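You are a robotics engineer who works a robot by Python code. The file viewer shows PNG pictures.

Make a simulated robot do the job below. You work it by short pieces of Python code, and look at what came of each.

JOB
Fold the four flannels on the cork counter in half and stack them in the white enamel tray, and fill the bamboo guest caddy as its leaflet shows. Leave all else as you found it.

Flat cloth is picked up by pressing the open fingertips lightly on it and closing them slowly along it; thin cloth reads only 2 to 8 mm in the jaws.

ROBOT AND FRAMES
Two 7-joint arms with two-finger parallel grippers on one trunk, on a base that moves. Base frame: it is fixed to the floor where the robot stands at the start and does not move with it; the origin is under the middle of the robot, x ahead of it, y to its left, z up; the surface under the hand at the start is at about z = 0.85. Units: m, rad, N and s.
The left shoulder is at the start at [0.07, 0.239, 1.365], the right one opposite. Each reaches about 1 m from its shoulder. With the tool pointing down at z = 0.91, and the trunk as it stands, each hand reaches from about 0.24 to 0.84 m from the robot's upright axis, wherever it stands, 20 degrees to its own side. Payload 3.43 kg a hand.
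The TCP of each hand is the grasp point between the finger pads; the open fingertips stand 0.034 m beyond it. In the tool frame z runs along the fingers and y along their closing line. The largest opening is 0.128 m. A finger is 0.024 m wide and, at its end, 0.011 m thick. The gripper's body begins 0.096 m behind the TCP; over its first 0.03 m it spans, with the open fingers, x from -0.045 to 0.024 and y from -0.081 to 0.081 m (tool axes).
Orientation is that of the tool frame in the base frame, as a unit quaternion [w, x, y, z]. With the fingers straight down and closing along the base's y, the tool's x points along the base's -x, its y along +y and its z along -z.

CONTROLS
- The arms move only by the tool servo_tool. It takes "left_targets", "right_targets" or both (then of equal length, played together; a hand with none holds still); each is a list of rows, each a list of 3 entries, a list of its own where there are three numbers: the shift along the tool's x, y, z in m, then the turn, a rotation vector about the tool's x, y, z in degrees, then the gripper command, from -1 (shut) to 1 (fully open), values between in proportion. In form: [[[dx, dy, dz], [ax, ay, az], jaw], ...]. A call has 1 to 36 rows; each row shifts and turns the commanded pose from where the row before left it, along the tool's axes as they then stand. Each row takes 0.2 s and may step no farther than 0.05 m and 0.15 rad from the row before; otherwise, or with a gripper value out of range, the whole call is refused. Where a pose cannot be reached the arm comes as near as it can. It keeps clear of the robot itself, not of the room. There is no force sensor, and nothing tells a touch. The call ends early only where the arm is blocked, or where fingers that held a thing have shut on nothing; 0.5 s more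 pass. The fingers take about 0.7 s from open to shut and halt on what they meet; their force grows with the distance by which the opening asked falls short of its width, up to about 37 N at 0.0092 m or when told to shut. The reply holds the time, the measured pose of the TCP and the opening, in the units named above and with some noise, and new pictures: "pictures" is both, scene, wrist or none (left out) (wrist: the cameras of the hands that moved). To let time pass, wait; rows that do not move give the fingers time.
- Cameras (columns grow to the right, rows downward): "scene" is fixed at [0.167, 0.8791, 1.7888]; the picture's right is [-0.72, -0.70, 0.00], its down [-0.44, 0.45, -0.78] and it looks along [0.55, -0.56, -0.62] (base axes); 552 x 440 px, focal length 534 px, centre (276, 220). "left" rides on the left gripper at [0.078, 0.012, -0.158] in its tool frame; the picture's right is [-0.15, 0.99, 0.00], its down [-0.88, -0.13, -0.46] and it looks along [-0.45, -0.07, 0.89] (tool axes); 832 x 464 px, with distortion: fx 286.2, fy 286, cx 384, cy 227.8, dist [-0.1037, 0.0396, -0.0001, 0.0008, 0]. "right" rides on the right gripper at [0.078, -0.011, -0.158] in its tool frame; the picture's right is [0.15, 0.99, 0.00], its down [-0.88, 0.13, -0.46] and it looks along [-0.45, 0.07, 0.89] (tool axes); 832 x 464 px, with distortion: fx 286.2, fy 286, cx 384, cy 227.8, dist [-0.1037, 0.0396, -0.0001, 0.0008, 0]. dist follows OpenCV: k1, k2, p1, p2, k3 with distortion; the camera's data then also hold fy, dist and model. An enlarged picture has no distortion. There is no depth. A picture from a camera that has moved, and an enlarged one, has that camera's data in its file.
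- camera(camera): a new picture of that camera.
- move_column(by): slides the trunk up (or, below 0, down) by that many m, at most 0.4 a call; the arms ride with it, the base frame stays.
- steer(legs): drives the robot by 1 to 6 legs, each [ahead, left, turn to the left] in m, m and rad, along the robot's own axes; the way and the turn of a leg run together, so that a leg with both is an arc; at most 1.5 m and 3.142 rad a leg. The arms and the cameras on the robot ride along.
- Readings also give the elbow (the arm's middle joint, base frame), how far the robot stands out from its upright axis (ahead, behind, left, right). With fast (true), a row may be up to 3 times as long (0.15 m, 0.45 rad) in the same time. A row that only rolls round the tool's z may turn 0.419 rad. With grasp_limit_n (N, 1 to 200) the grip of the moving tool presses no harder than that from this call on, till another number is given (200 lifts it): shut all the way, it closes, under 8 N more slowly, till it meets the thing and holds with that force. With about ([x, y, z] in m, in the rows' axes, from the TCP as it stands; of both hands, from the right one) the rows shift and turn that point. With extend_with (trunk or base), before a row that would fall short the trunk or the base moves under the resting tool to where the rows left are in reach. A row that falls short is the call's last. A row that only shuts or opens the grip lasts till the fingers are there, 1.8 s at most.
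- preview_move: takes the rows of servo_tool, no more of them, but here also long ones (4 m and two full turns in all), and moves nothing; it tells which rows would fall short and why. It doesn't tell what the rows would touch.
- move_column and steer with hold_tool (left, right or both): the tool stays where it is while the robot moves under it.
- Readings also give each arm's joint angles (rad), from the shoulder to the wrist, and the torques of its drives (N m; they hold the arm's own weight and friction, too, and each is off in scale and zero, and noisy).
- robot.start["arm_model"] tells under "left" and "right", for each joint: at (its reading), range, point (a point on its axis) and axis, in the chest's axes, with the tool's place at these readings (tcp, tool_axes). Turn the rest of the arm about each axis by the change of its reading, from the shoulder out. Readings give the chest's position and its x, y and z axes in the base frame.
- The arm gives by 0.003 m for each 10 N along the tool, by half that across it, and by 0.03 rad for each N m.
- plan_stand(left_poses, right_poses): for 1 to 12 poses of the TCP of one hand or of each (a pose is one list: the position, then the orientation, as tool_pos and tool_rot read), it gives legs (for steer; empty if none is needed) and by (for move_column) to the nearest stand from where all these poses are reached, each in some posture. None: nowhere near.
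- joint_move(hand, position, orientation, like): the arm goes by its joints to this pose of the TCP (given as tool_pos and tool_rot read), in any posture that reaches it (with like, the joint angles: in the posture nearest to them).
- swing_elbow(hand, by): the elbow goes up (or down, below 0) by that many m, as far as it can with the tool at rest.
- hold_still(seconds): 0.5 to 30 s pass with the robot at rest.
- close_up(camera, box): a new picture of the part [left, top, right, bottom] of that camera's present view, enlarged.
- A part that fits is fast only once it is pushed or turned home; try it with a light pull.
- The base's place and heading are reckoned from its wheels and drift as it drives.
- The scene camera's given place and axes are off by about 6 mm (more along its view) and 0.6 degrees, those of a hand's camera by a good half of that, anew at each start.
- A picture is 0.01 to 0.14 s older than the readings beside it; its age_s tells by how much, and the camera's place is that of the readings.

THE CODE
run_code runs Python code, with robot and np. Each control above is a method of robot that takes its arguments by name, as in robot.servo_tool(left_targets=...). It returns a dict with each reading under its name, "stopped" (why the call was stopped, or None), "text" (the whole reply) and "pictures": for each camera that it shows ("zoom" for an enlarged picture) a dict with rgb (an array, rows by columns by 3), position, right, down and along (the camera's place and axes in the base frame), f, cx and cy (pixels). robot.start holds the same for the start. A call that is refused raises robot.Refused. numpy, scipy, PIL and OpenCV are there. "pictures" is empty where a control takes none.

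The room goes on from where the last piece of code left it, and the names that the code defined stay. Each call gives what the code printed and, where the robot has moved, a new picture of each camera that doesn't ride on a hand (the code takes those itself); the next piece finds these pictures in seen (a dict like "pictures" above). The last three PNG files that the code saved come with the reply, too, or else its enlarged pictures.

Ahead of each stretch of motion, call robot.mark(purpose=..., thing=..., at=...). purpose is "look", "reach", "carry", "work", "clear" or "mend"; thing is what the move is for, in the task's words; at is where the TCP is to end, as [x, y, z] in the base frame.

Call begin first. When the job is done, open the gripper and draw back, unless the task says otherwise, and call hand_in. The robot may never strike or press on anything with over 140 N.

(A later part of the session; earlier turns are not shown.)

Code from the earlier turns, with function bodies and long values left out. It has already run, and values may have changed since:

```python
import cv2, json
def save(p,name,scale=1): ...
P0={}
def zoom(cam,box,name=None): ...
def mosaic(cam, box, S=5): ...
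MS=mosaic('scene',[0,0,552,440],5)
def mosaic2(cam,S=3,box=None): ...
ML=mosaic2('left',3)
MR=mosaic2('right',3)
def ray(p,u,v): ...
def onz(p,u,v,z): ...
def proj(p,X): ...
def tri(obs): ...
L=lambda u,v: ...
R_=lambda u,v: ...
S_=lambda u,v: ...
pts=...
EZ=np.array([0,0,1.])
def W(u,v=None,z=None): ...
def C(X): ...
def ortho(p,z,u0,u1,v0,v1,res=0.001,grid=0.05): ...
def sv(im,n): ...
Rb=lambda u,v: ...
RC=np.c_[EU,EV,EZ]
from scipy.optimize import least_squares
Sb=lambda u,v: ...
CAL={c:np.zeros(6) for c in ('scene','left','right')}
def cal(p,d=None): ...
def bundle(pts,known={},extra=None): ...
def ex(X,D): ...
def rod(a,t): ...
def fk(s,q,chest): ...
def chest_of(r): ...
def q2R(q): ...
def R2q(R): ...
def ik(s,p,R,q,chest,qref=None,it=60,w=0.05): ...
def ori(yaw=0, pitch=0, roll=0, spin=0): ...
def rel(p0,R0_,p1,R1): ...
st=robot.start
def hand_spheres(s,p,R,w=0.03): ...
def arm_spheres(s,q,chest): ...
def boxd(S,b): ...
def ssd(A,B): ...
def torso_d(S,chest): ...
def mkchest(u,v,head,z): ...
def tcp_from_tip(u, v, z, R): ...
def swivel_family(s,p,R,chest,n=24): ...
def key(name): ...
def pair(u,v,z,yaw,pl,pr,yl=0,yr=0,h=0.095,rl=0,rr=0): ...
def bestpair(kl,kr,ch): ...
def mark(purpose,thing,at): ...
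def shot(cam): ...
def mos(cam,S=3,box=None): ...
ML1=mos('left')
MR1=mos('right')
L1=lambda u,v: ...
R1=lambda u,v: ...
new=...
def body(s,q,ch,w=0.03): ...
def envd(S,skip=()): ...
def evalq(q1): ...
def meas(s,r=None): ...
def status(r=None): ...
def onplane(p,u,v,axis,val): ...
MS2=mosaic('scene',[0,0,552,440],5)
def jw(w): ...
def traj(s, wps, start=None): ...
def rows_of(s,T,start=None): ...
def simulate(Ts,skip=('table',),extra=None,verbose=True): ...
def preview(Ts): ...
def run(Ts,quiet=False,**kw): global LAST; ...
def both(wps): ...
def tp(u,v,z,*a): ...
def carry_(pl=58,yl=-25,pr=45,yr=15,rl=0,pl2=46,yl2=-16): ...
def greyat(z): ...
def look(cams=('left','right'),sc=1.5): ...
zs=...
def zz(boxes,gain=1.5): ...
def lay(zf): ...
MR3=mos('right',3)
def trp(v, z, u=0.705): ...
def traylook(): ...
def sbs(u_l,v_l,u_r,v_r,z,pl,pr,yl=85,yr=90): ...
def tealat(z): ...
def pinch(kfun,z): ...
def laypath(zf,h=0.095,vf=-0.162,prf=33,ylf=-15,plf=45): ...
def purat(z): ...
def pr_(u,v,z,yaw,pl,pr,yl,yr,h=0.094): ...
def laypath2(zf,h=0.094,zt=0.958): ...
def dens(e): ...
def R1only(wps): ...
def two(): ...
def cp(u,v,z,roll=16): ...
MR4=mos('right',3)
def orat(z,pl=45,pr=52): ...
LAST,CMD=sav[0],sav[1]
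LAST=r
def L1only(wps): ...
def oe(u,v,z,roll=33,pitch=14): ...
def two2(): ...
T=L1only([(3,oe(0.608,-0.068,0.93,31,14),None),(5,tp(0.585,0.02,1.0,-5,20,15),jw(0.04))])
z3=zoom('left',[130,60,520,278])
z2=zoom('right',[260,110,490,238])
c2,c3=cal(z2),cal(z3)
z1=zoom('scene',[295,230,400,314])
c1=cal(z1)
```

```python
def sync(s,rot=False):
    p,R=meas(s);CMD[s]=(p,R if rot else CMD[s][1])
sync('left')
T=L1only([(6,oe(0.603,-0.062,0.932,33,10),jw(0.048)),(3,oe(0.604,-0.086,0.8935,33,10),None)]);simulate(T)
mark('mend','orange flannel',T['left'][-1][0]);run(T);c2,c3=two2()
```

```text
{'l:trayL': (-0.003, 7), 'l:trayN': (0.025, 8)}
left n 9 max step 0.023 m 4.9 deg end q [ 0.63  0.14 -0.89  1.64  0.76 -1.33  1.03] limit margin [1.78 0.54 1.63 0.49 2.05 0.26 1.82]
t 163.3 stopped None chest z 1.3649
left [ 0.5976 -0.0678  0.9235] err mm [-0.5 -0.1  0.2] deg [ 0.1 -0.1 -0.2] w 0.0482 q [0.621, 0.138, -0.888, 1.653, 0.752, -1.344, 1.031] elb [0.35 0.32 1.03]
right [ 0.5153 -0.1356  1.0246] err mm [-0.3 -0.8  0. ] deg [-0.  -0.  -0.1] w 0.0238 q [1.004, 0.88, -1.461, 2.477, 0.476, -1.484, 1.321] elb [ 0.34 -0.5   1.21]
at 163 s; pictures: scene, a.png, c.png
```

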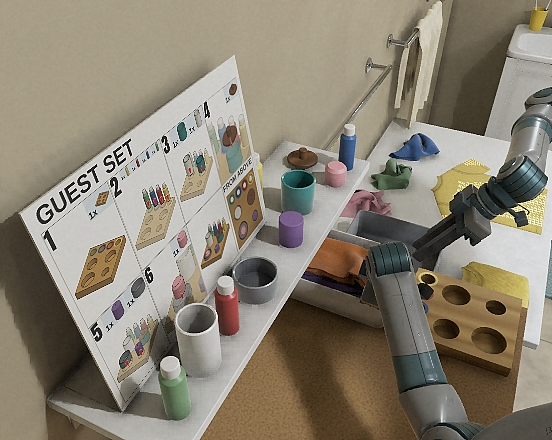

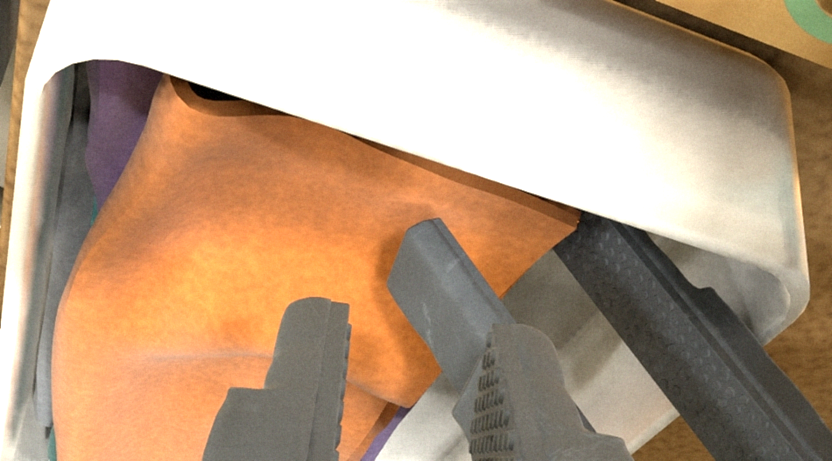

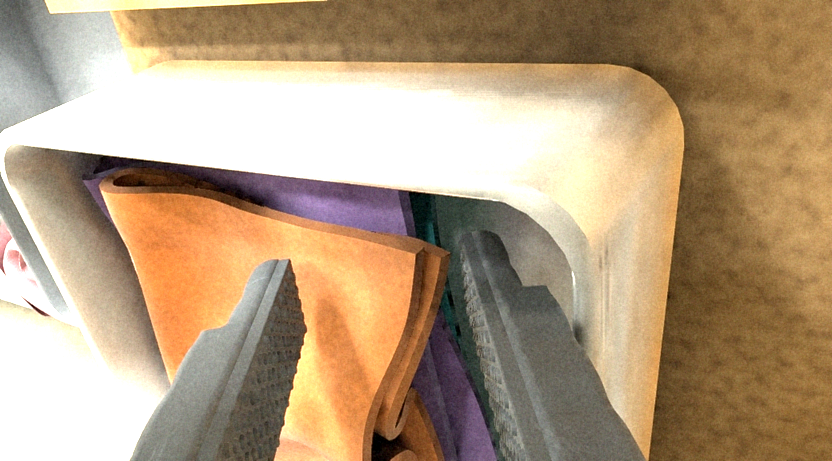

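```python
run(L1only([(4,None,jw(0.018)),(1,None,-1)]),quiet=True);print(LAST['left_width'])
if LAST['left_width']>0.002:
    T=L1only([(2,oe(0.602,-0.091,0.908,31,9),None),(4,oe(0.584,-0.102,0.908,27,4),None),(2,oe(0.584,-0.101,0.897,25,3),None)]);simulate(T)
    mark('mend','orange flannel',T['left'][-1][0]);run(T)
c2,c3=two2();z1=zoom('scene',[295,230,400,314]);z1['cam']='scene';sv(np.clip(z1['rgb']*2.0,0,255).astype('uint8'),'b.png')
```

```text
0.0047
{'l:shelf': (0.04, 7), 'l:trayL': (0.027, 0), 'l:trayN': (0.014, 6), 'l:caddy': (0.048, 7), 'l:torso': (0.04, 7), 'arms': (0.035, 7)}
left n 8 max step 0.009 m 1.8 deg end q [ 0.72  0.06 -0.95  1.56  0.81 -1.51  1.07] limit margin [1.8  0.47 1.62 0.87 2.05 0.5  1.93]
t 167.6 stopped None chest z 1.3645
left [ 0.5822 -0.0863  0.9279] err mm [-0.   0.3 -0.4] deg [-0.3  0.  -0.1] w 0.0047 q [0.71, 0.063, -0.944, 1.573, 0.808, -1.51, 1.07] elb [0.38 0.29 1.05]
right [ 0.5154 -0.1355  1.0246] err mm [-0.2 -0.7  0. ] deg [-0.  -0.  -0.1] w 0.0238 q [1.005, 0.88, -1.461, 2.477, 0.478, -1.485, 1.323] elb [ 0.34 -0.5   1.21]
at 168 s; pictures: scene, a.png, c.png, b.png
```

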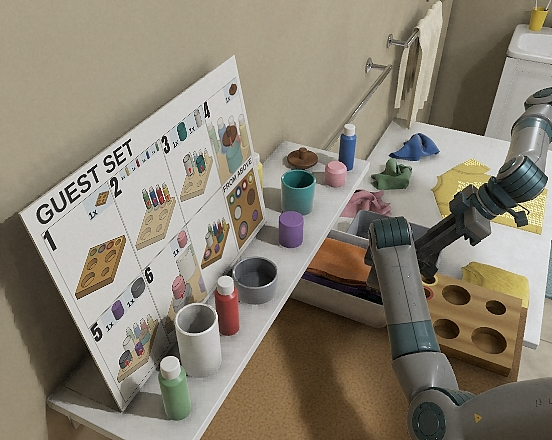

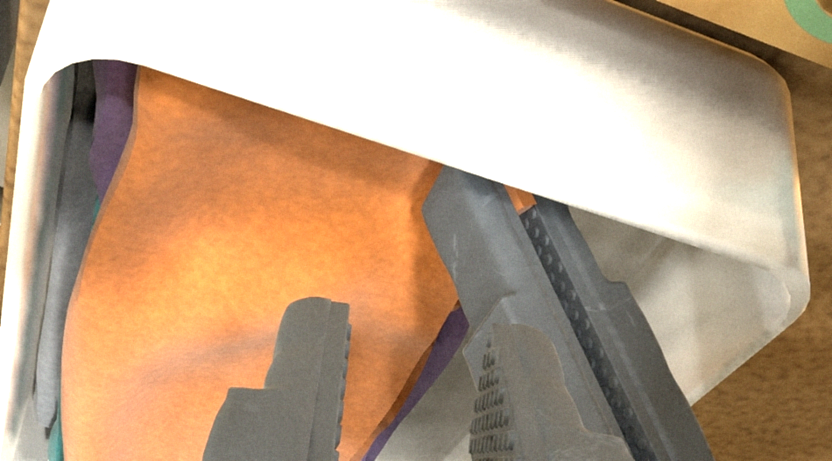

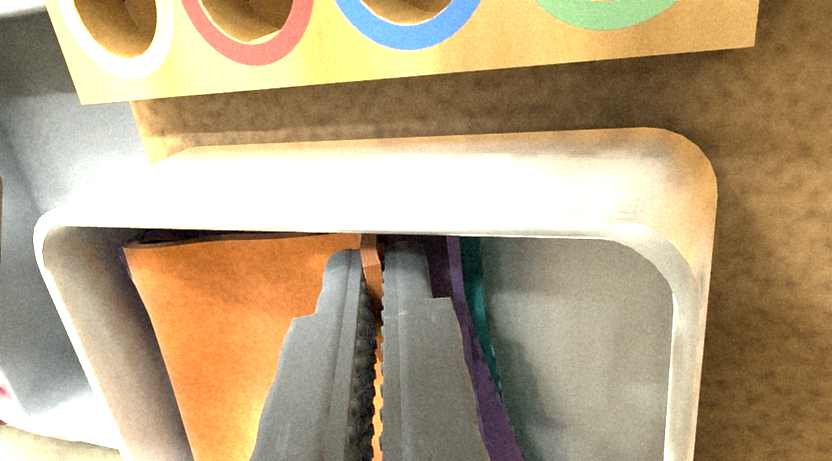

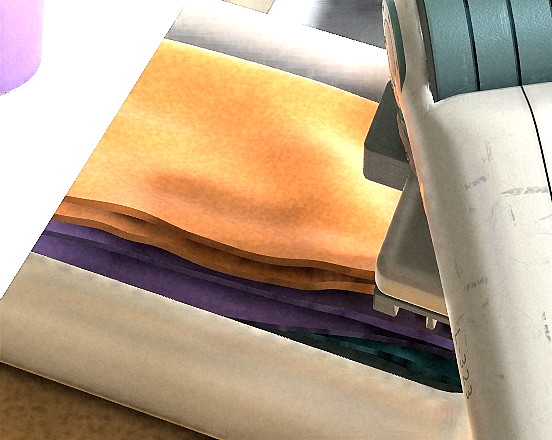

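```python
T=L1only([(3,oe(0.584,-0.096,0.901,25,3),jw(0.046)),(1,None,None)]);simulate(T)
mark('clear','orange flannel',W(0.55,0.08,1.08));run(T,quiet=True)
T=L1only([(3,oe(0.584,-0.082,0.94,23,4),None),(6,tp(0.55,0.08,1.04,-5,20,8),None)]);simulate(T);run(T)
z3=zoom('left',[80,60,470,278]);z3['cam']='left';sv(np.clip(z3['rgb']*1.6,0,255).astype('uint8'),'c.png')
z2=zoom('right',[260,110,490,238]);z2['cam']='right';sv(np.clip(z2['rgb']*2.0,0,255).astype('uint8'),'a.png')
```

```text
{'l:shelf': (0.039, 1), 'l:trayL': (0.017, 2), 'l:trayN': (0.014, 0), 'l:caddy': (0.046, 2), 'l:torso': (0.04, 0), 'arms': (0.036, 0)}
left n 4 max step 0.003 m 0.0 deg end q [ 0.72  0.07 -0.94  1.58  0.82 -1.52  1.07] limit margin [1.87 0.47 1.62 0.94 2.05 0.49 1.93]
{'l:shelf': (0.038, 0), 'l:trayL': (0.019, 0), 'l:trayN': (0.014, 0), 'l:caddy': (0.049, 0), 'l:torso': (0.043, 0), 'arms': (0.035, 2)}
left n 9 max step 0.044 m 5.0 deg end q [ 0.85  0.35 -0.93  2.21  0.79 -1.98  1.26] limit margin [1.87 0.48 1.63 0.3  2.03 0.03 1.74]
t 170.9 stopped None chest z 1.3653
left [0.5387 0.0856 1.0758] err mm [-0.1  0.1  0.1] deg [ 0.2 -0.1 -0.2] w 0.0457 q [1.093, 0.454, -1.225, 2.222, 0.934, -1.759, 1.478] elb [0.45 0.45 1.19]
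right [ 0.5155 -0.1351  1.0247] err mm [-0.1 -0.3  0.1] deg [-0. -0. -0.] w 0.0238 q [1.004, 0.881, -1.463, 2.477, 0.476, -1.482, 1.321] elb [ 0.34 -0.5   1.21]
at 171 s; pictures: scene, c.png, a.png
```

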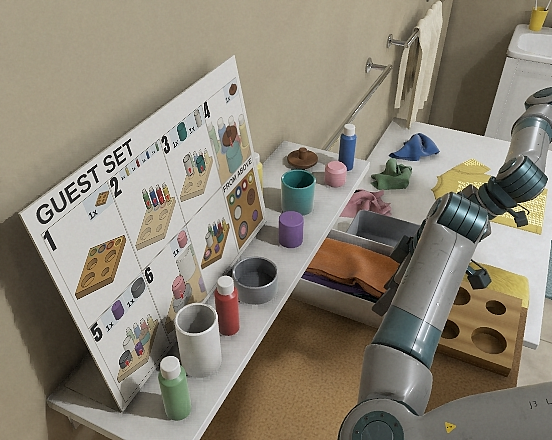

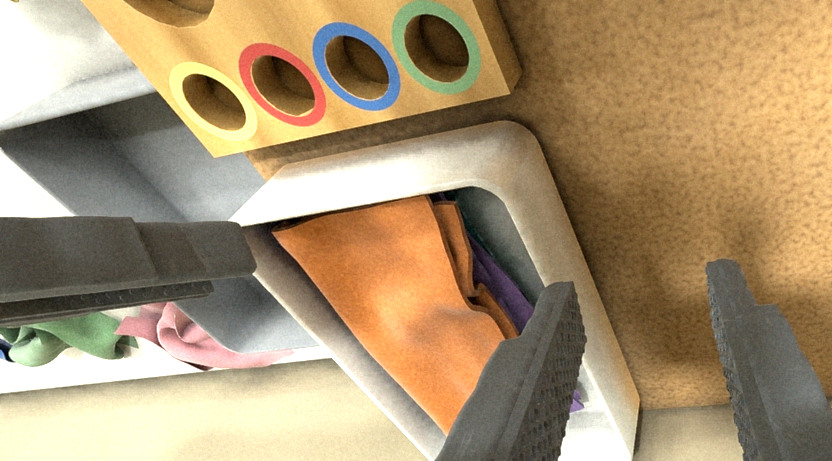

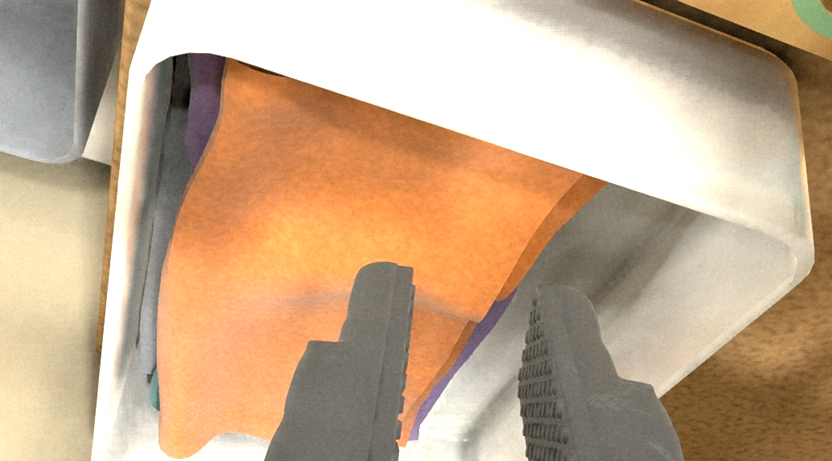

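```python
z1=zoom('scene',[295,230,400,314]);z1['cam']='scene';sv(np.clip(z1['rgb']*2.0,0,255).astype('uint8'),'b.png')
ML5=mos('left',3)
sv(MS2['rgb'][560:1260,1150:1900],'c.png');sv(MR1['rgb'][650:1150,600:2200],'a.png')
```

```text
at 171 s; pictures: b.png, c.png, a.png
```

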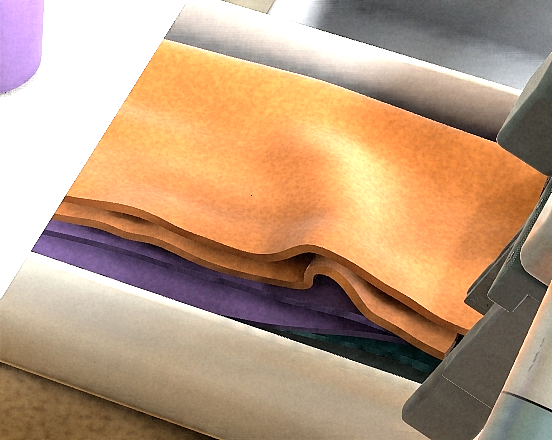

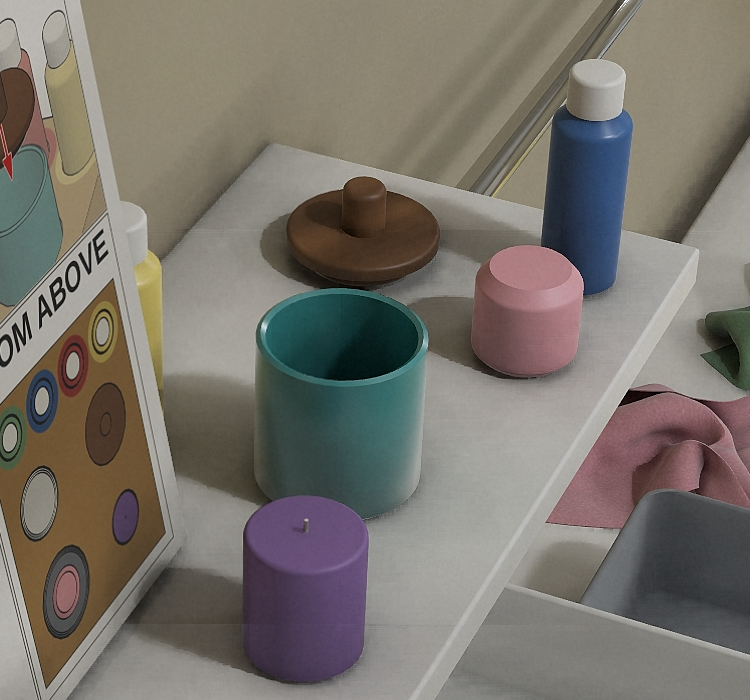

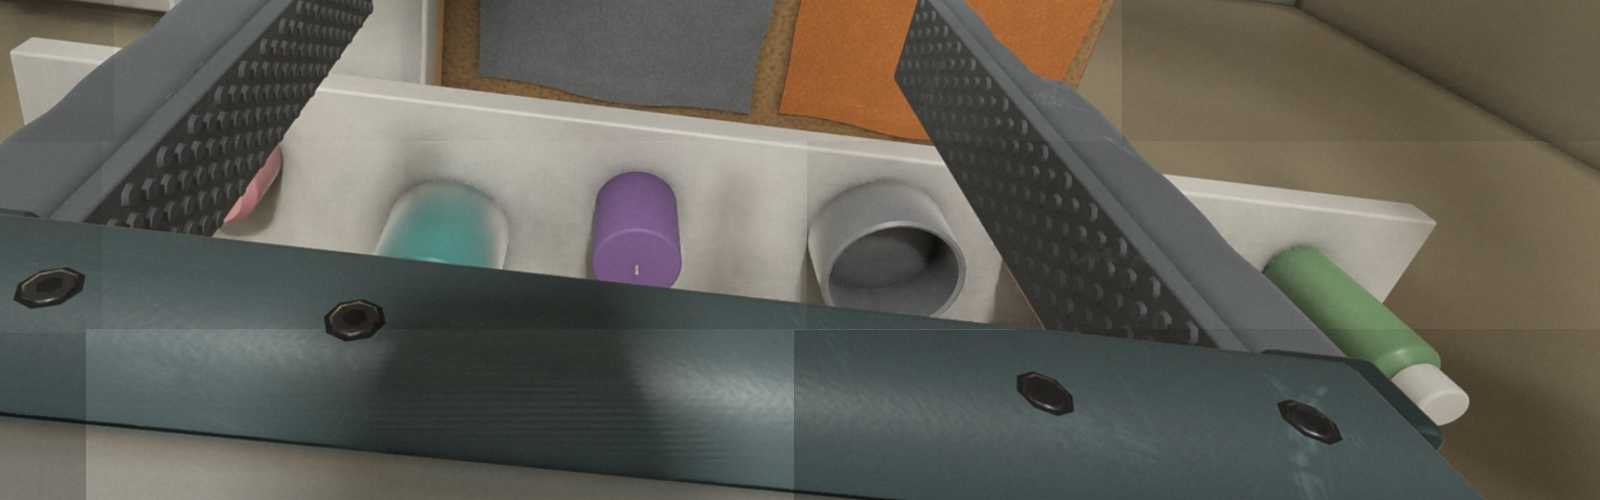

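```python
from scipy.ndimage import map_coordinates, gaussian_filter
MR5=mos('right',3)
HOLE={'hy':[0.4967,-0.1877],'hr':[0.4964,-0.1378],'hb':[0.4962,-0.0878],'hg':[0.496,-0.0374],'hteal':[0.426,-0.1645],'hwhite':[0.4256,-0.0546],'hcandle':[0.3385,-0.165],'hdish':[0.3372,-0.063]}
sv(np.hstack([ortho(cal(p),0.881,0.27,0.54,-0.23,0.0,res=0.0004,grid=0.02) for p in (MR,MR5,ML5)]),'a.png')
```

```text
at 171 s; pictures: a.png
```

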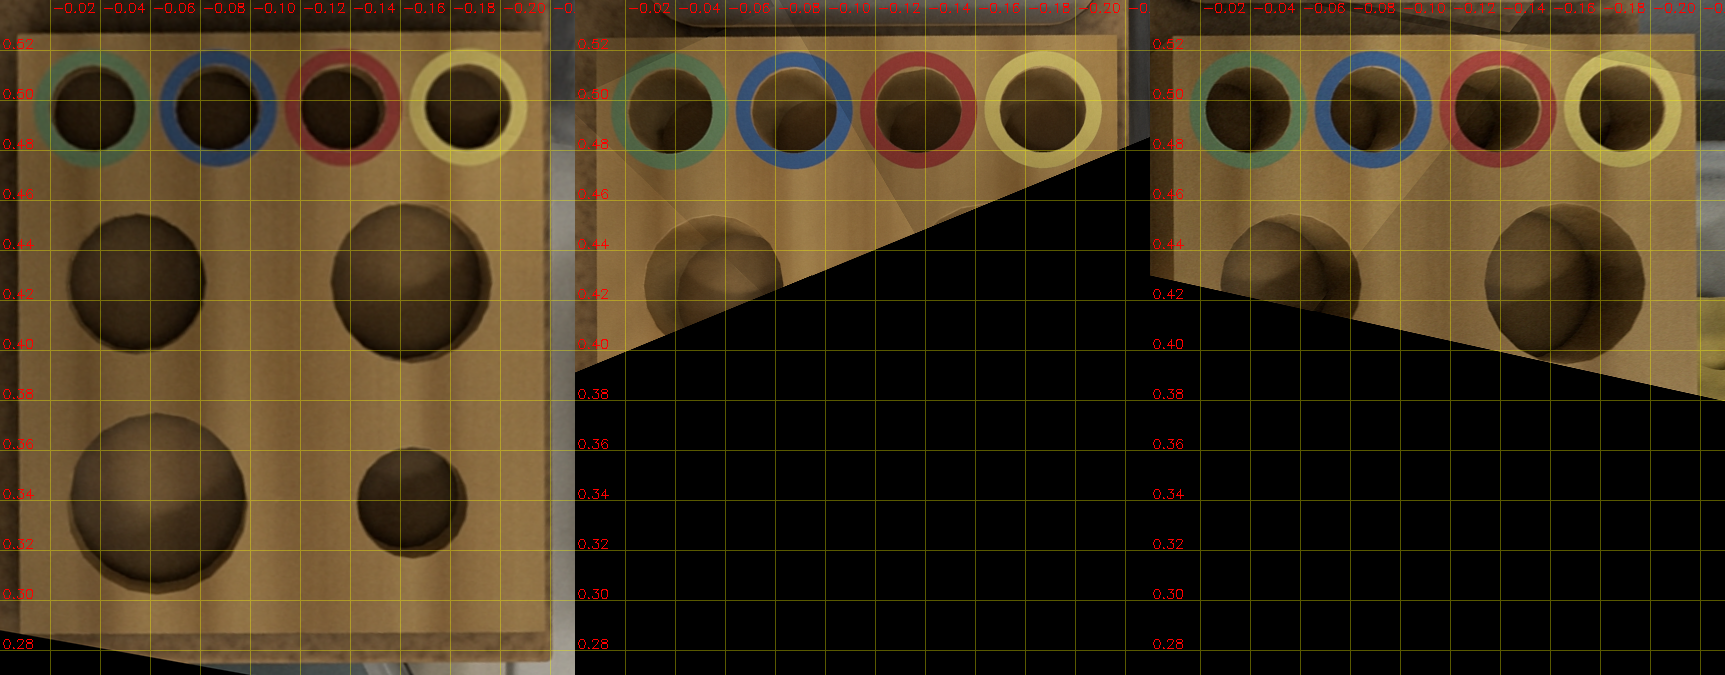

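```python
for p in(ML,MR): p['pre']=True
DB=np.zeros(3)
_cal=cal
def cal(p,d=None,db=None):
    q=_cal(p,d)
    if p.get('pre'):
        db=DB if db is None else db;Rz=rod(EZ,db[2]);q['position']=Rz@q['position']+[db[0],db[1],0]
        for k in('right','down','along'): q[k]=Rz@q[k]
    return q
def circ(c,r,z,n=48,ph=0):
    t=np.linspace(0,2*np.pi,n,endpoint=False)+ph;return np.c_[c[0]+r*np.cos(t),c[1]+r*np.sin(t),np.full(n,z)]@RC.T
def edge_pts(p,c,r,z,span=0.003,n=48,thr=6):
    q=cal(p)
    if '_g' not in p: p['_g']=np.stack([gaussian_filter(p['rgb'][...,i].astype(np.float32),0.8) for i in range(3)],-1)
    g=p['_g'];ds=np.linspace(-span,span,41);out=[]
    PX=np.stack([proj(q,circ(c,r+d,z,n)) for d in ds],1)
    if (((circ(c,r,z,4)-q['position'])@q['along'])<0.03).any(): return np.zeros((0,2))
    for px in PX:
        if px.min()<4 or px[:,0].max()>g.shape[1]-5 or px[:,1].max()>g.shape[0]-5: continue
        v=np.stack([map_coordinates(g[...,i],[px[:,1],px[:,0]],order=1) for i in range(3)],-1)
        if (v.sum(1)<3).any(): continue
        lv=np.log(v+12);gr=np.linalg.norm(lv[4:]-lv[:-4],axis=1);k=gr.argmax()
        if k in(0,len(gr)-1) or gr[k]<0.01*thr: continue
        m=gr>0.6*gr[k];lo=hi=k
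        while lo>0 and m[lo-1]: lo-=1
        while hi<len(gr)-1 and m[hi+1]: hi+=1
        kk=(np.arange(lo,hi+1)*gr[lo:hi+1]).sum()/gr[lo:hi+1].sum()+2
        out.append([np.interp(kk,range(41),px[:,0]),np.interp(kk,range(41),px[:,1])])
    return np.array(out).reshape(-1,2)
def back(q,px,z):
    d=q['along'][None]+((px[:,0]-q['cx'])/q['f'])[:,None]*q['right']+((px[:,1]-q['cy'])/q['f'])[:,None]*q['down']
    return (q['position']+d*((z-q['position'][2])/d[:,2])[:,None])@RC
RAD={'hy':.0233,'hr':.0233,'hb':.0233,'hg':.0233,'hteal':.0318,'hwhite':.0277,'hcandle':.022,'hdish':.036};ZC=0.881
PICS=dict(MS=MS,ML=ML,MR=MR,ML1=ML1,MR1=MR1,MR3=MR3,MR4=MR4,MR5=MR5,ML5=ML5)
names=list(HOLE);cams=['scene','left','right']
pts2={k:v for k,v in pts.items() if k in('wick','soaptop','dishtop','redcap','leafcross','leafcross2','leafb','leafb2','teal_FR','gr_NL','gr_NR','teal_NR','or_NL','or_FR','pur_FL','gr_FL')}
for k in pts2:
    if k in new: pts2[k]=pts2[k]+new[k]
pts2['wick']=pts2['wick']+[R1(637,916)];pts2['dishtop']=pts2['dishtop']+[R1(896,922)]
pn=list(pts2);XP=np.array([tri([(cal(p),u,v) for p,u,v in pts2[k]])[0] for k in pn])
# fingertip corners (inner, camera side) seen at the grey flannel
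FT={'right':(zs[2],[(258,697-461),(582,742-461)]),'left':(zs[3],[(1079-832,702-461),(1407-832,654-461)])}
mount={'left':(np.array([0.078,0.012,-0.158])),'right':np.array([0.078,-0.011,-0.158])}
toolposes={'left':(W(0.7814,0.1484,0.8946),),}
def tool_from_cam(p):
    s=p['cam'];c0=P0[s];p0=np.array(st[s+'_tool_pos']);R0_=q2R(st[s+'_tool_rot'])
    A0=np.c_[c0['right'],c0['down'],c0['along']];A=np.c_[p['right'],p['down'],p['along']]
    R=A@np.linalg.inv(A0)@R0_;return p['position']-R@(R0_.T@(c0['position']-p0)),R
for it in range(2):
    E={(pk,h):edge_pts(p,HOLE[h],RAD[h],ZC,0.003 if it==0 else 0.002) for pk,p in PICS.items() for h in names}
    E={k:v for k,v in E.items() if len(v)>=22}
    sig={'scene':np.r_[.004,.004,.008,[np.radians(.45)]*3],'left':np.r_[.002,.002,.004,[np.radians(.25)]*3]};sig['right']=sig['left']
    pk_=[k for k in PICS if k!='MS']
    def unpack(x):
        return {c:x[6*i:6*i+6] for i,c in enumerate(cams)},x[18:21],x[21],x[22:38].reshape(8,2),x[38:46],x[46:46+6*len(pk_)].reshape(-1,6),x[46+6*len(pk_):].reshape(-1,3)
    def f(x,rep=False):
        D,db,z,Hc,rad,ep,Xp=unpack(x);r=[D[c]/sig[c] for c in cams]+[db/[.003,.003,.003],(ep/np.r_[[.0004]*3,[.001]*3]).ravel()]
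        Q={k:cal(p,D[p['cam']]+(ep[pk_.index(k)] if k!='MS' else 0),db) for k,p in PICS.items()};byid={id(PICS[k]):Q[k] for k in Q}
        for (pk,h),px in E.items():
            i=names.index(h);b=back(Q[pk],px,z);e=np.linalg.norm(b[:,:2]-Hc[i],axis=1)-rad[i]
            r.append(e/(0.0007 if i<4 else 0.0012))
            if rep: print(pk,h,len(e),np.round(np.median(np.abs(e))*1000,2),end='; ')
        for i,k in enumerate(pn):
            for p,u,v in pts2[k]: r.append((proj(byid[id(p)],Xp[i])[0]-[u,v])/p['f']/0.002)
        for s,(p,uv) in FT.items():
            q=cal(p,D[s]);tp_,tR=tool_from_cam(p);xs=[]
            for u,v in uv:
                o,d=ray(q,u,v);o=tR.T@(o-tp_);d=tR.T@d;xs.append(o+d*(0.034-o[2])/d[2])
            xs=np.array(xs);r.append([xs[:,1].mean()/0.0003,(xs[:,0].mean()-0.012)/0.001,(xs[0,0]-xs[1,0])/0.0005])
            if rep: print('\n',s,xs)
        return np.concatenate(r)
    x0=np.r_[np.concatenate([CAL[c] for c in cams]),DB,ZC,np.array([HOLE[h] for h in names]).ravel(),[RAD[h] for h in names],np.zeros(6*len(pk_)),XP.ravel()]
    s=least_squares(f,x0,x_scale=0.01,loss='cauchy',f_scale=1.5,max_nfev=25)
    D,DB,ZC,Hc,rad,ep,XP=unpack(s.x);CAL.update(D);HOLE=dict(zip(names,Hc));RAD=dict(zip(names,rad))
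f(s.x,True);print(CAL,DB,ZC);print(HOLE,RAD);print(ep);print({k:C(x) for k,x in zip(pn,XP)})
```

```text
MS hy 48 0.05; MS hr 48 0.09; MS hb 48 0.07; MS hg 45 0.07; MS hteal 48 0.19; MS hwhite 48 0.22; MS hcandle 48 0.18; MS hdish 46 0.13; ML hy 47 0.09; ML hr 46 0.14; ML hb 48 0.09; ML hteal 48 0.13; ML hwhite 48 0.15; ML hcandle 48 0.13; ML hdish 44 0.13; MR hy 48 0.05; MR hr 48 0.08; MR hb 48 0.14; MR hg 31 0.17; MR hteal 44 0.34; MR hwhite 48 0.48; MR hcandle 48 0.15; MR hdish 46 0.12; ML1 hy 44 0.1; ML1 hr 48 0.14; ML1 hb 48 0.14; ML1 hteal 48 0.18; ML1 hwhite 48 0.22; ML1 hcandle 48 0.15; ML1 hdish 48 0.16; MR1 hy 48 0.06; MR1 hr 48 0.06; MR1 hb 48 0.09; MR1 hg 29 0.11; MR1 hteal 48 0.14; MR1 hwhite 46 0.2; MR1 hcandle 25 0.1; MR1 hdish 31 0.11; MR3 hy 26 0.06; MR3 hr 38 0.09; MR3 hb 48 0.12; MR3 hg 48 0.03; MR4 hy 48 0.03; MR4 hr 48 0.1; MR4 hb 48 0.1; MR4 hg 48 0.02; MR5 hy 48 0.05; MR5 hr 48 0.07; MR5 hb 48 0.07; MR5 hg 48 0.05; MR5 hwhite 29 0.38; ML5 hy 48 0.07; ML5 hr 48 0.05; ML5 hb 48 0.04; ML5 hg 48 0.05; ML5 hteal 42 0.16; ML5 hwhite 28 0.18; 
 right [[ 0.0124 -0.0255  0.034 ]
 [ 0.0122  0.0257  0.034 ]]

 left [[ 0.0115 -0.0256  0.034 ]
 [ 0.0118  0.0255  0.034 ]]
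{'scene': array([-0.0024,  0.0001,  0.0047, -0.0055,  0.0062, -0.0023]), 'left': array([ 0.0013,  0.0006,  0.0032,  0.003 ,  0.0012, -0.0038]), 'right': array([-0.003 ,  0.0015,  0.0004,  0.0029, -0.0037,  0.0053])} [-0.0001  0.0001  0.0005] 0.8805532685313574
{'hy': array([ 0.4994, -0.1885]), 'hr': array([ 0.4991, -0.1385]), 'hb': array([ 0.4989, -0.0886]), 'hg': array([ 0.4987, -0.0386]), 'hteal': array([ 0.4293, -0.1654]), 'hwhite': array([ 0.4288, -0.0557]), 'hcandle': array([ 0.3414, -0.166 ]), 'hdish': array([ 0.3409, -0.064 ])} {'hy': np.float64(0.02351780684701749), 'hr': np.float64(0.023329807923161253), 'hb': np.float64(0.023322711803338614), 'hg': np.float64(0.02349265866810528), 'hteal': np.float64(0.031713593527804625), 'hwhite': np.float64(0.027666422795101137), 'hcandle': np.float64(0.021756263765708262), 'hdish': np.float64(0.03574441021153311)}
[[-0.0001  0.0001 -0.     -0.0002 -0.0005 -0.0003]
 [ 0.0001 -0.     -0.0001 -0.0003 -0.0003 -0.0002]
 [-0.      0.     -0.0001  0.0003 -0.0001 -0.0001]
 [-0.0002  0.      0.      0.0002  0.0001  0.0001]
 [ 0.0001  0.     -0.0001  0.      0.0002  0.0001]
 [-0.     -0.0001  0.0003 -0.     -0.     -0.0001]
 [ 0.0001  0.0001 -0.0002  0.0002  0.0001  0.0004]
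 [ 0.0001 -0.      0.0002 -0.0001  0.0007  0.0001]]
{'teal_FR': array([0.5395, 0.0204, 0.8563]), 'pur_FL': array([0.542 , 0.5428, 0.8557]), 'or_NL': array([0.57  , 0.5504, 0.8545]), 'or_FR': array([0.8185, 0.2969, 0.8564]), 'gr_NL': array([0.5709, 0.2761, 0.8547]), 'gr_FL': array([0.8243, 0.2699, 0.8557]), 'gr_NR': array([0.5675, 0.0284, 0.8554]), 'wick': array([0.7128, 0.1465, 1.2328]), 'soaptop': array([ 0.7085, -0.0525,  1.2177]), 'dishtop': array([0.7132, 0.274 , 1.2158]), 'teal_NR': array([0.2898, 0.0287, 0.8587]), 'redcap': array([0.7113, 0.3608, 1.2758]), 'leafcross': array([0.7945, 0.2259, 1.3209]), 'leafcross2': array([0.7909, 0.3269, 1.3216]), 'leafb': array([0.7707, 0.2256, 1.1929]), 'leafb2': array([0.7688, 0.3262, 1.193 ])}
at 171 s; pictures: none, as the robot has not moved
```

```python
ZS=1.180
IT={'green':dict(c=[0.706,0.501],r=0.015,h=0.096),'red':dict(c=[0.713,0.3608],r=0.015,h=0.096),'blue':dict(c=[0.711,-0.111],r=0.015,h=0.096),'yellow':dict(c=[0.815,0.025],r=0.015,h=0.096),
'white':dict(c=[0.72,0.425],r=0.025,h=0.09),'teal':dict(c=[0.746,0.046],r=0.029,h=0.06),'candle':dict(c=[0.7128,0.1465],r=0.019,h=0.048),'dish':dict(c=[0.7132,0.274],r=0.033,h=0.036),'soap':dict(c=[0.7085,-0.0525],r=0.02,h=0.038),'lid':dict(c=[0.80,-0.10],r=0.031,h=0.012)}
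def overlay(p,items,box=None,sc=1):
    q=cal(p);im=p['rgb'].copy()
    if sc!=1: im=cv2.resize(im,None,fx=sc,fy=sc,interpolation=cv2.INTER_CUBIC)
    for k in items:
        it=IT[k];cs=[(it['r'],ZS),(it['r'],ZS+it['h'])]
        if k in('green','red','blue','yellow'): cs=[(it['r'],ZS),(it['r'],ZS+0.077),(0.0103,ZS+it['h'])]
        if k=='lid': cs=[(it['r'],ZS+it['h']),(0.009,ZS+it.get('hk',0.032))]
        for r_,z in cs:
            for x,y in proj(q,circ(it['c'],r_,z,40)): cv2.circle(im,(int((x+.5)*sc),int((y+.5)*sc)),1,(255,0,0),-1)
    if box: im=im[int(box[1]*sc):int(box[3]*sc),int(box[0]*sc):int(box[2]*sc)]
    return im
sv(overlay(MS2,IT,[1180,580,1850,1280],2),'a.png');sv(overlay(MS2,IT,[740,1230,1440,2150],1.5),'b.png')
sv(np.vstack([overlay(MR,IT,[1100,680,2633,1030]),overlay(MR1,IT,[600,780,2133,1130]),overlay(ML,IT,[600,760,2133,1000])]),'c.png')
```

```text
at 171 s; pictures: a.png, b.png, c.png
```

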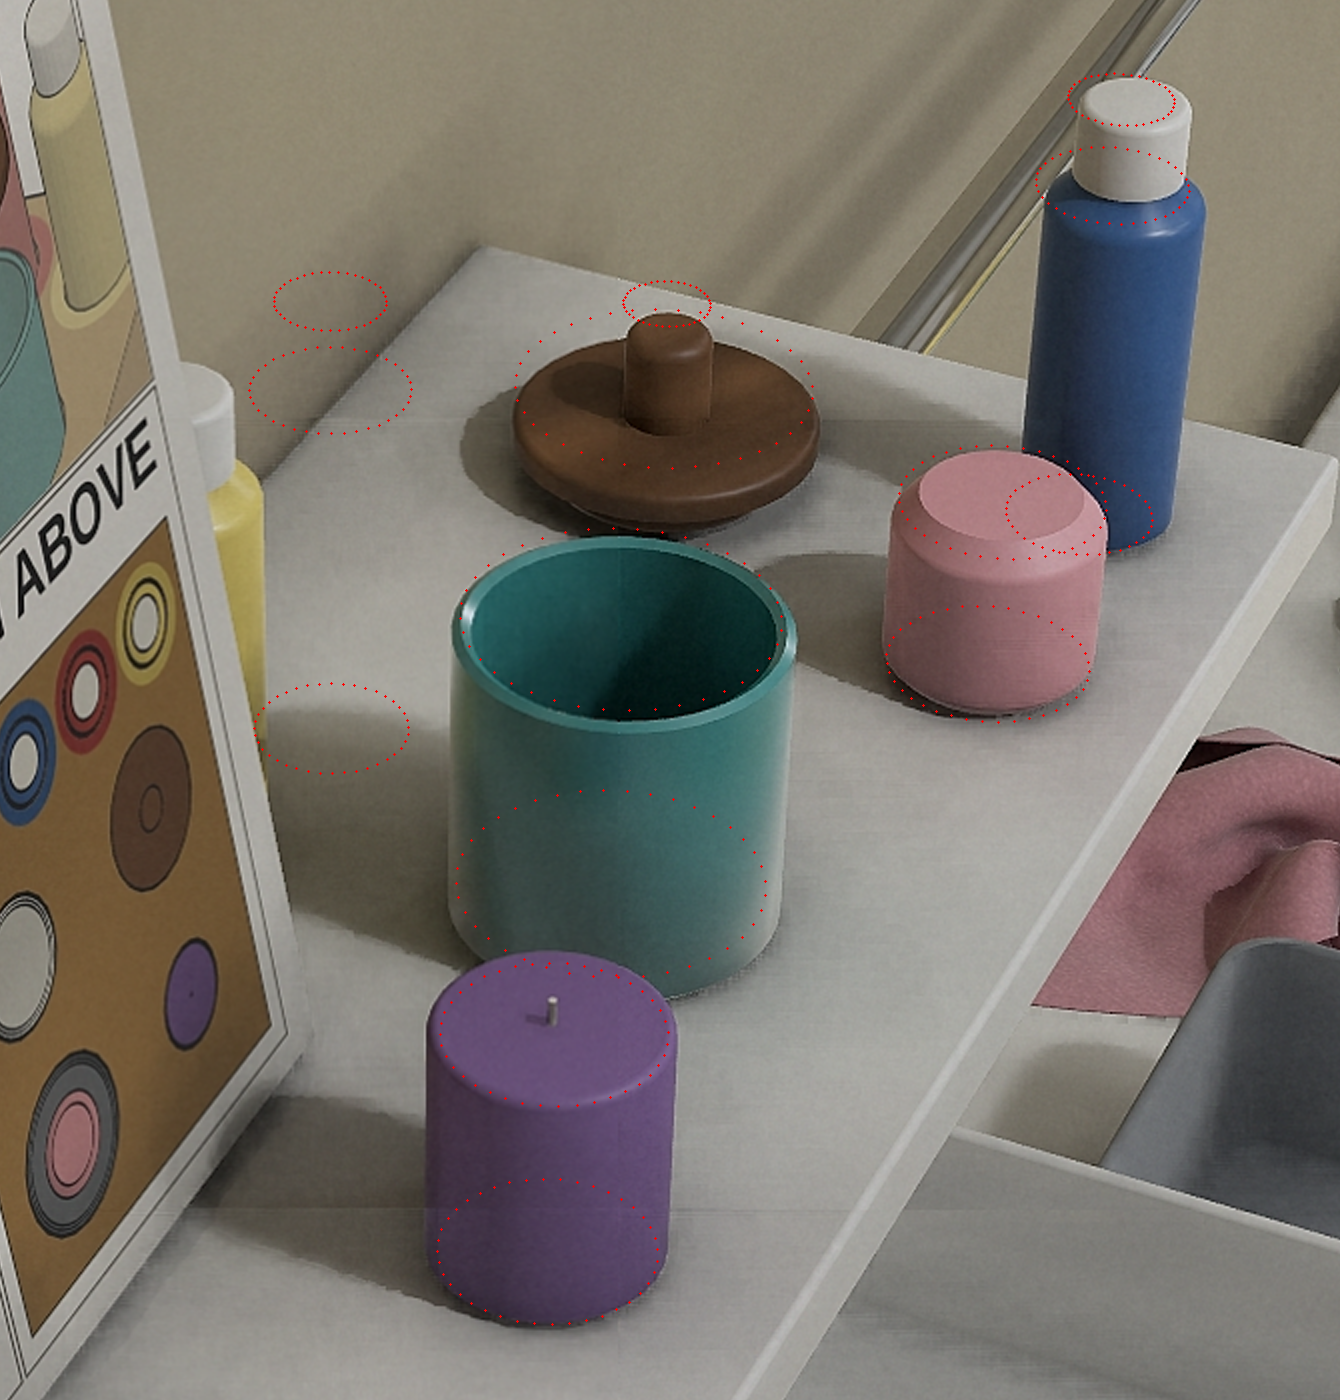

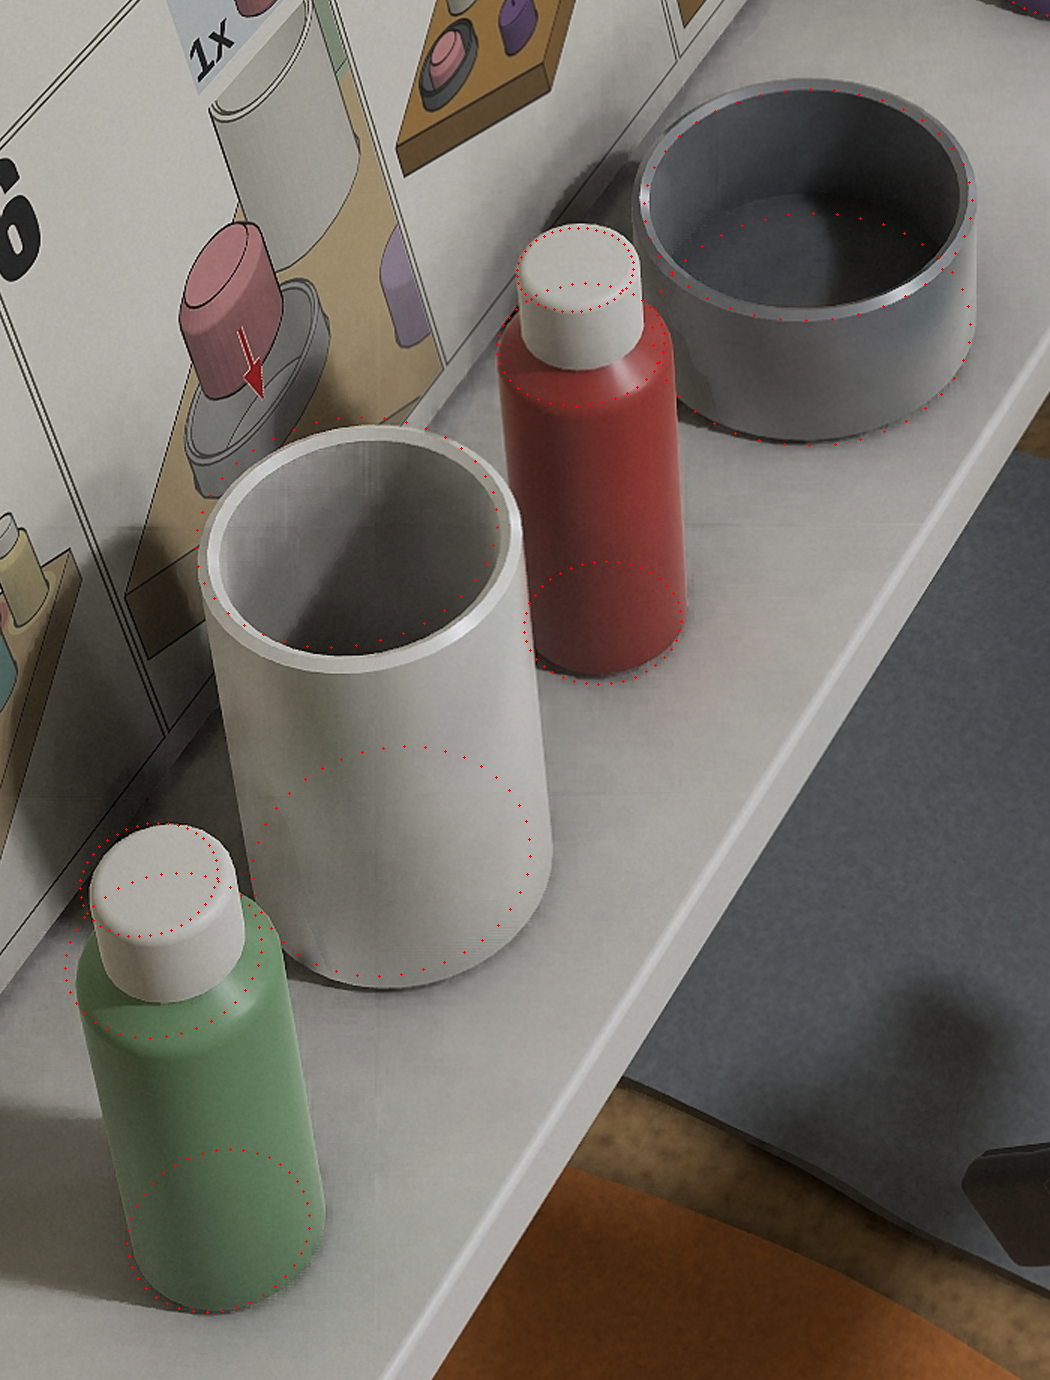

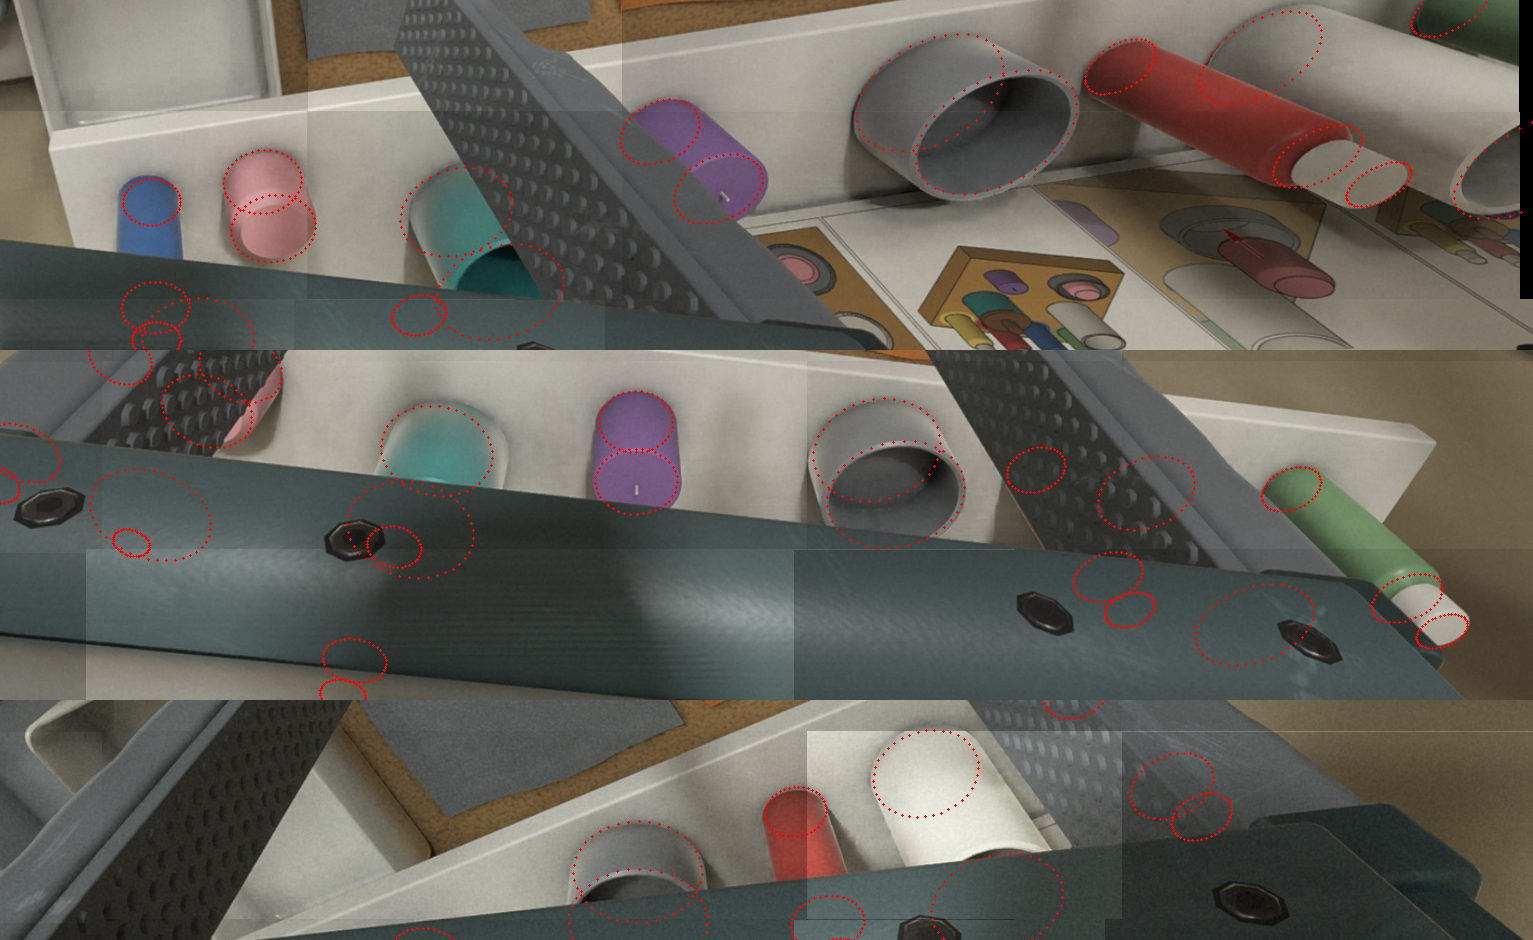

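```python
qS=cal(MS2)
Aa=lambda x,y:(x/2+1180-.25,y/2+580-.25);Bb=lambda x,y:(x/1.5+740-.2,y/1.5+1230-.2)
def bbox(c,r,z):
    px=proj(qS,circ(c,r,z,180));return np.r_[px.min(0),px.max(0)]
def fititem(k,top,ybase,F,zoff=0.0008,rb=0.001):
    t=np.r_[F(*top[:2]),F(*top[2:])];yb=F(0,ybase)[1]
    def f(x): return np.r_[bbox(x[:2],x[2],ZS+x[3]-zoff)-t,bbox(x[:2],x[2]-rb,ZS)[3]-yb]
    s=least_squares(f,np.r_[IT[k]['c'],IT[k]['r'],IT[k]['h']],x_scale=0.01);print(k,s.x,np.round(s.fun,1));IT[k].update(c=s.x[:2],r=s.x[2],h=s.x[3])
fititem('teal',(452,537,797,733),1001,Aa);fititem('white',(198,425,524,673),988,Bb);fititem('dish',(634,78,977,321),441,Bb);fititem('candle',(427,951,678,1112),1325,Aa,zoff=0.001,rb=0.0015)
for k,px in{'blue':Aa(1135,104),'yellow':Aa(173,394),'green':Bb(163,881),'red':Bb(579,269)}.items():
    IT[k]['c']=C(onz(qS,*px,ZS+0.0955))[:2];IT[k]['r']=0.0155;IT[k]['h']=0.0955;print(k,IT[k]['c'])
print('soap',C(onz(qS,*Aa(1002,495),ZS+0.038)),220/2/2/qS['f']*((W(0.708,-0.052,1.21)-qS['position'])@qS['along']));IT['soap']['r']=0.0212
for z in(0.008,0.011,0.014): print('lid',z,C(onz(qS,*Aa(666.5,424),ZS+z)),307/4/qS['f']*((W(0.79,-0.09,1.19)-qS['position'])@qS['along']))
IT['lid'].update(c=C(onz(qS,*Aa(666.5,424),ZS+0.011))[:2],r=0.0318,h=0.011,hk=0.035)
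sv(overlay(MS2,IT,[1180,580,1850,1280],2),'a.png')
sv(np.vstack([overlay(MR,IT,[1100,680,2633,1030]),overlay(MR1,IT,[600,780,2133,1130]),overlay(ML,IT,[600,760,2133,1000])]),'c.png')
for n,px in{'leaf bottom right':Aa(305,1055),'leaf bottom left':(612,2062),'leaf top right':(1170,279),'leaf top left':(97,1070)}.items():
    o,d=ray(qS,*px);o=C(o);d=C(d)
    # leaflet plane through fitted points
    P4=np.array([C(XP[pn.index(k)]) for k in('leafcross','leafcross2','leafb','leafb2')]);nrm=np.linalg.svd(P4-P4.mean(0))[2][2]
    print(n,o+d*((P4.mean(0)-o)@nrm)/(d@nrm))
```

```text
teal [0.743  0.0512 0.0309 0.0615] [ 0.  -0.1 -0.   0.1 -0. ]
white [0.7172 0.4253 0.027  0.0883] [ 0.3 -0.4 -0.3  0.4  0. ]
dish [0.7145 0.2726 0.0347 0.0366] [-0.2  0.3  0.2 -0.3  0. ]
candle [0.7131 0.1463 0.021  0.0494] [-0.4  0.7  0.4 -0.6 -0. ]
blue [ 0.7081 -0.1113]
yellow [0.8262 0.0653]
green [0.7041 0.5001]
red [0.7127 0.36  ]
soap [ 0.7093 -0.0546  1.218 ] 0.021378259182769158
lid 0.008 [ 0.7959 -0.0929  1.188 ] 0.03175376903136049
lid 0.011 [ 0.7941 -0.0885  1.191 ] 0.03175376903136049
lid 0.014 [ 0.7923 -0.0841  1.194 ] 0.03175376903136049
leaf bottom right [0.7724 0.1208 1.1831]
leaf bottom left [0.7613 0.5368 1.187 ]
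leaf top right [0.8252 0.119  1.4781]
leaf top left [0.8138 0.5382 1.4809]
at 171 s; pictures: a.png, c.png
```

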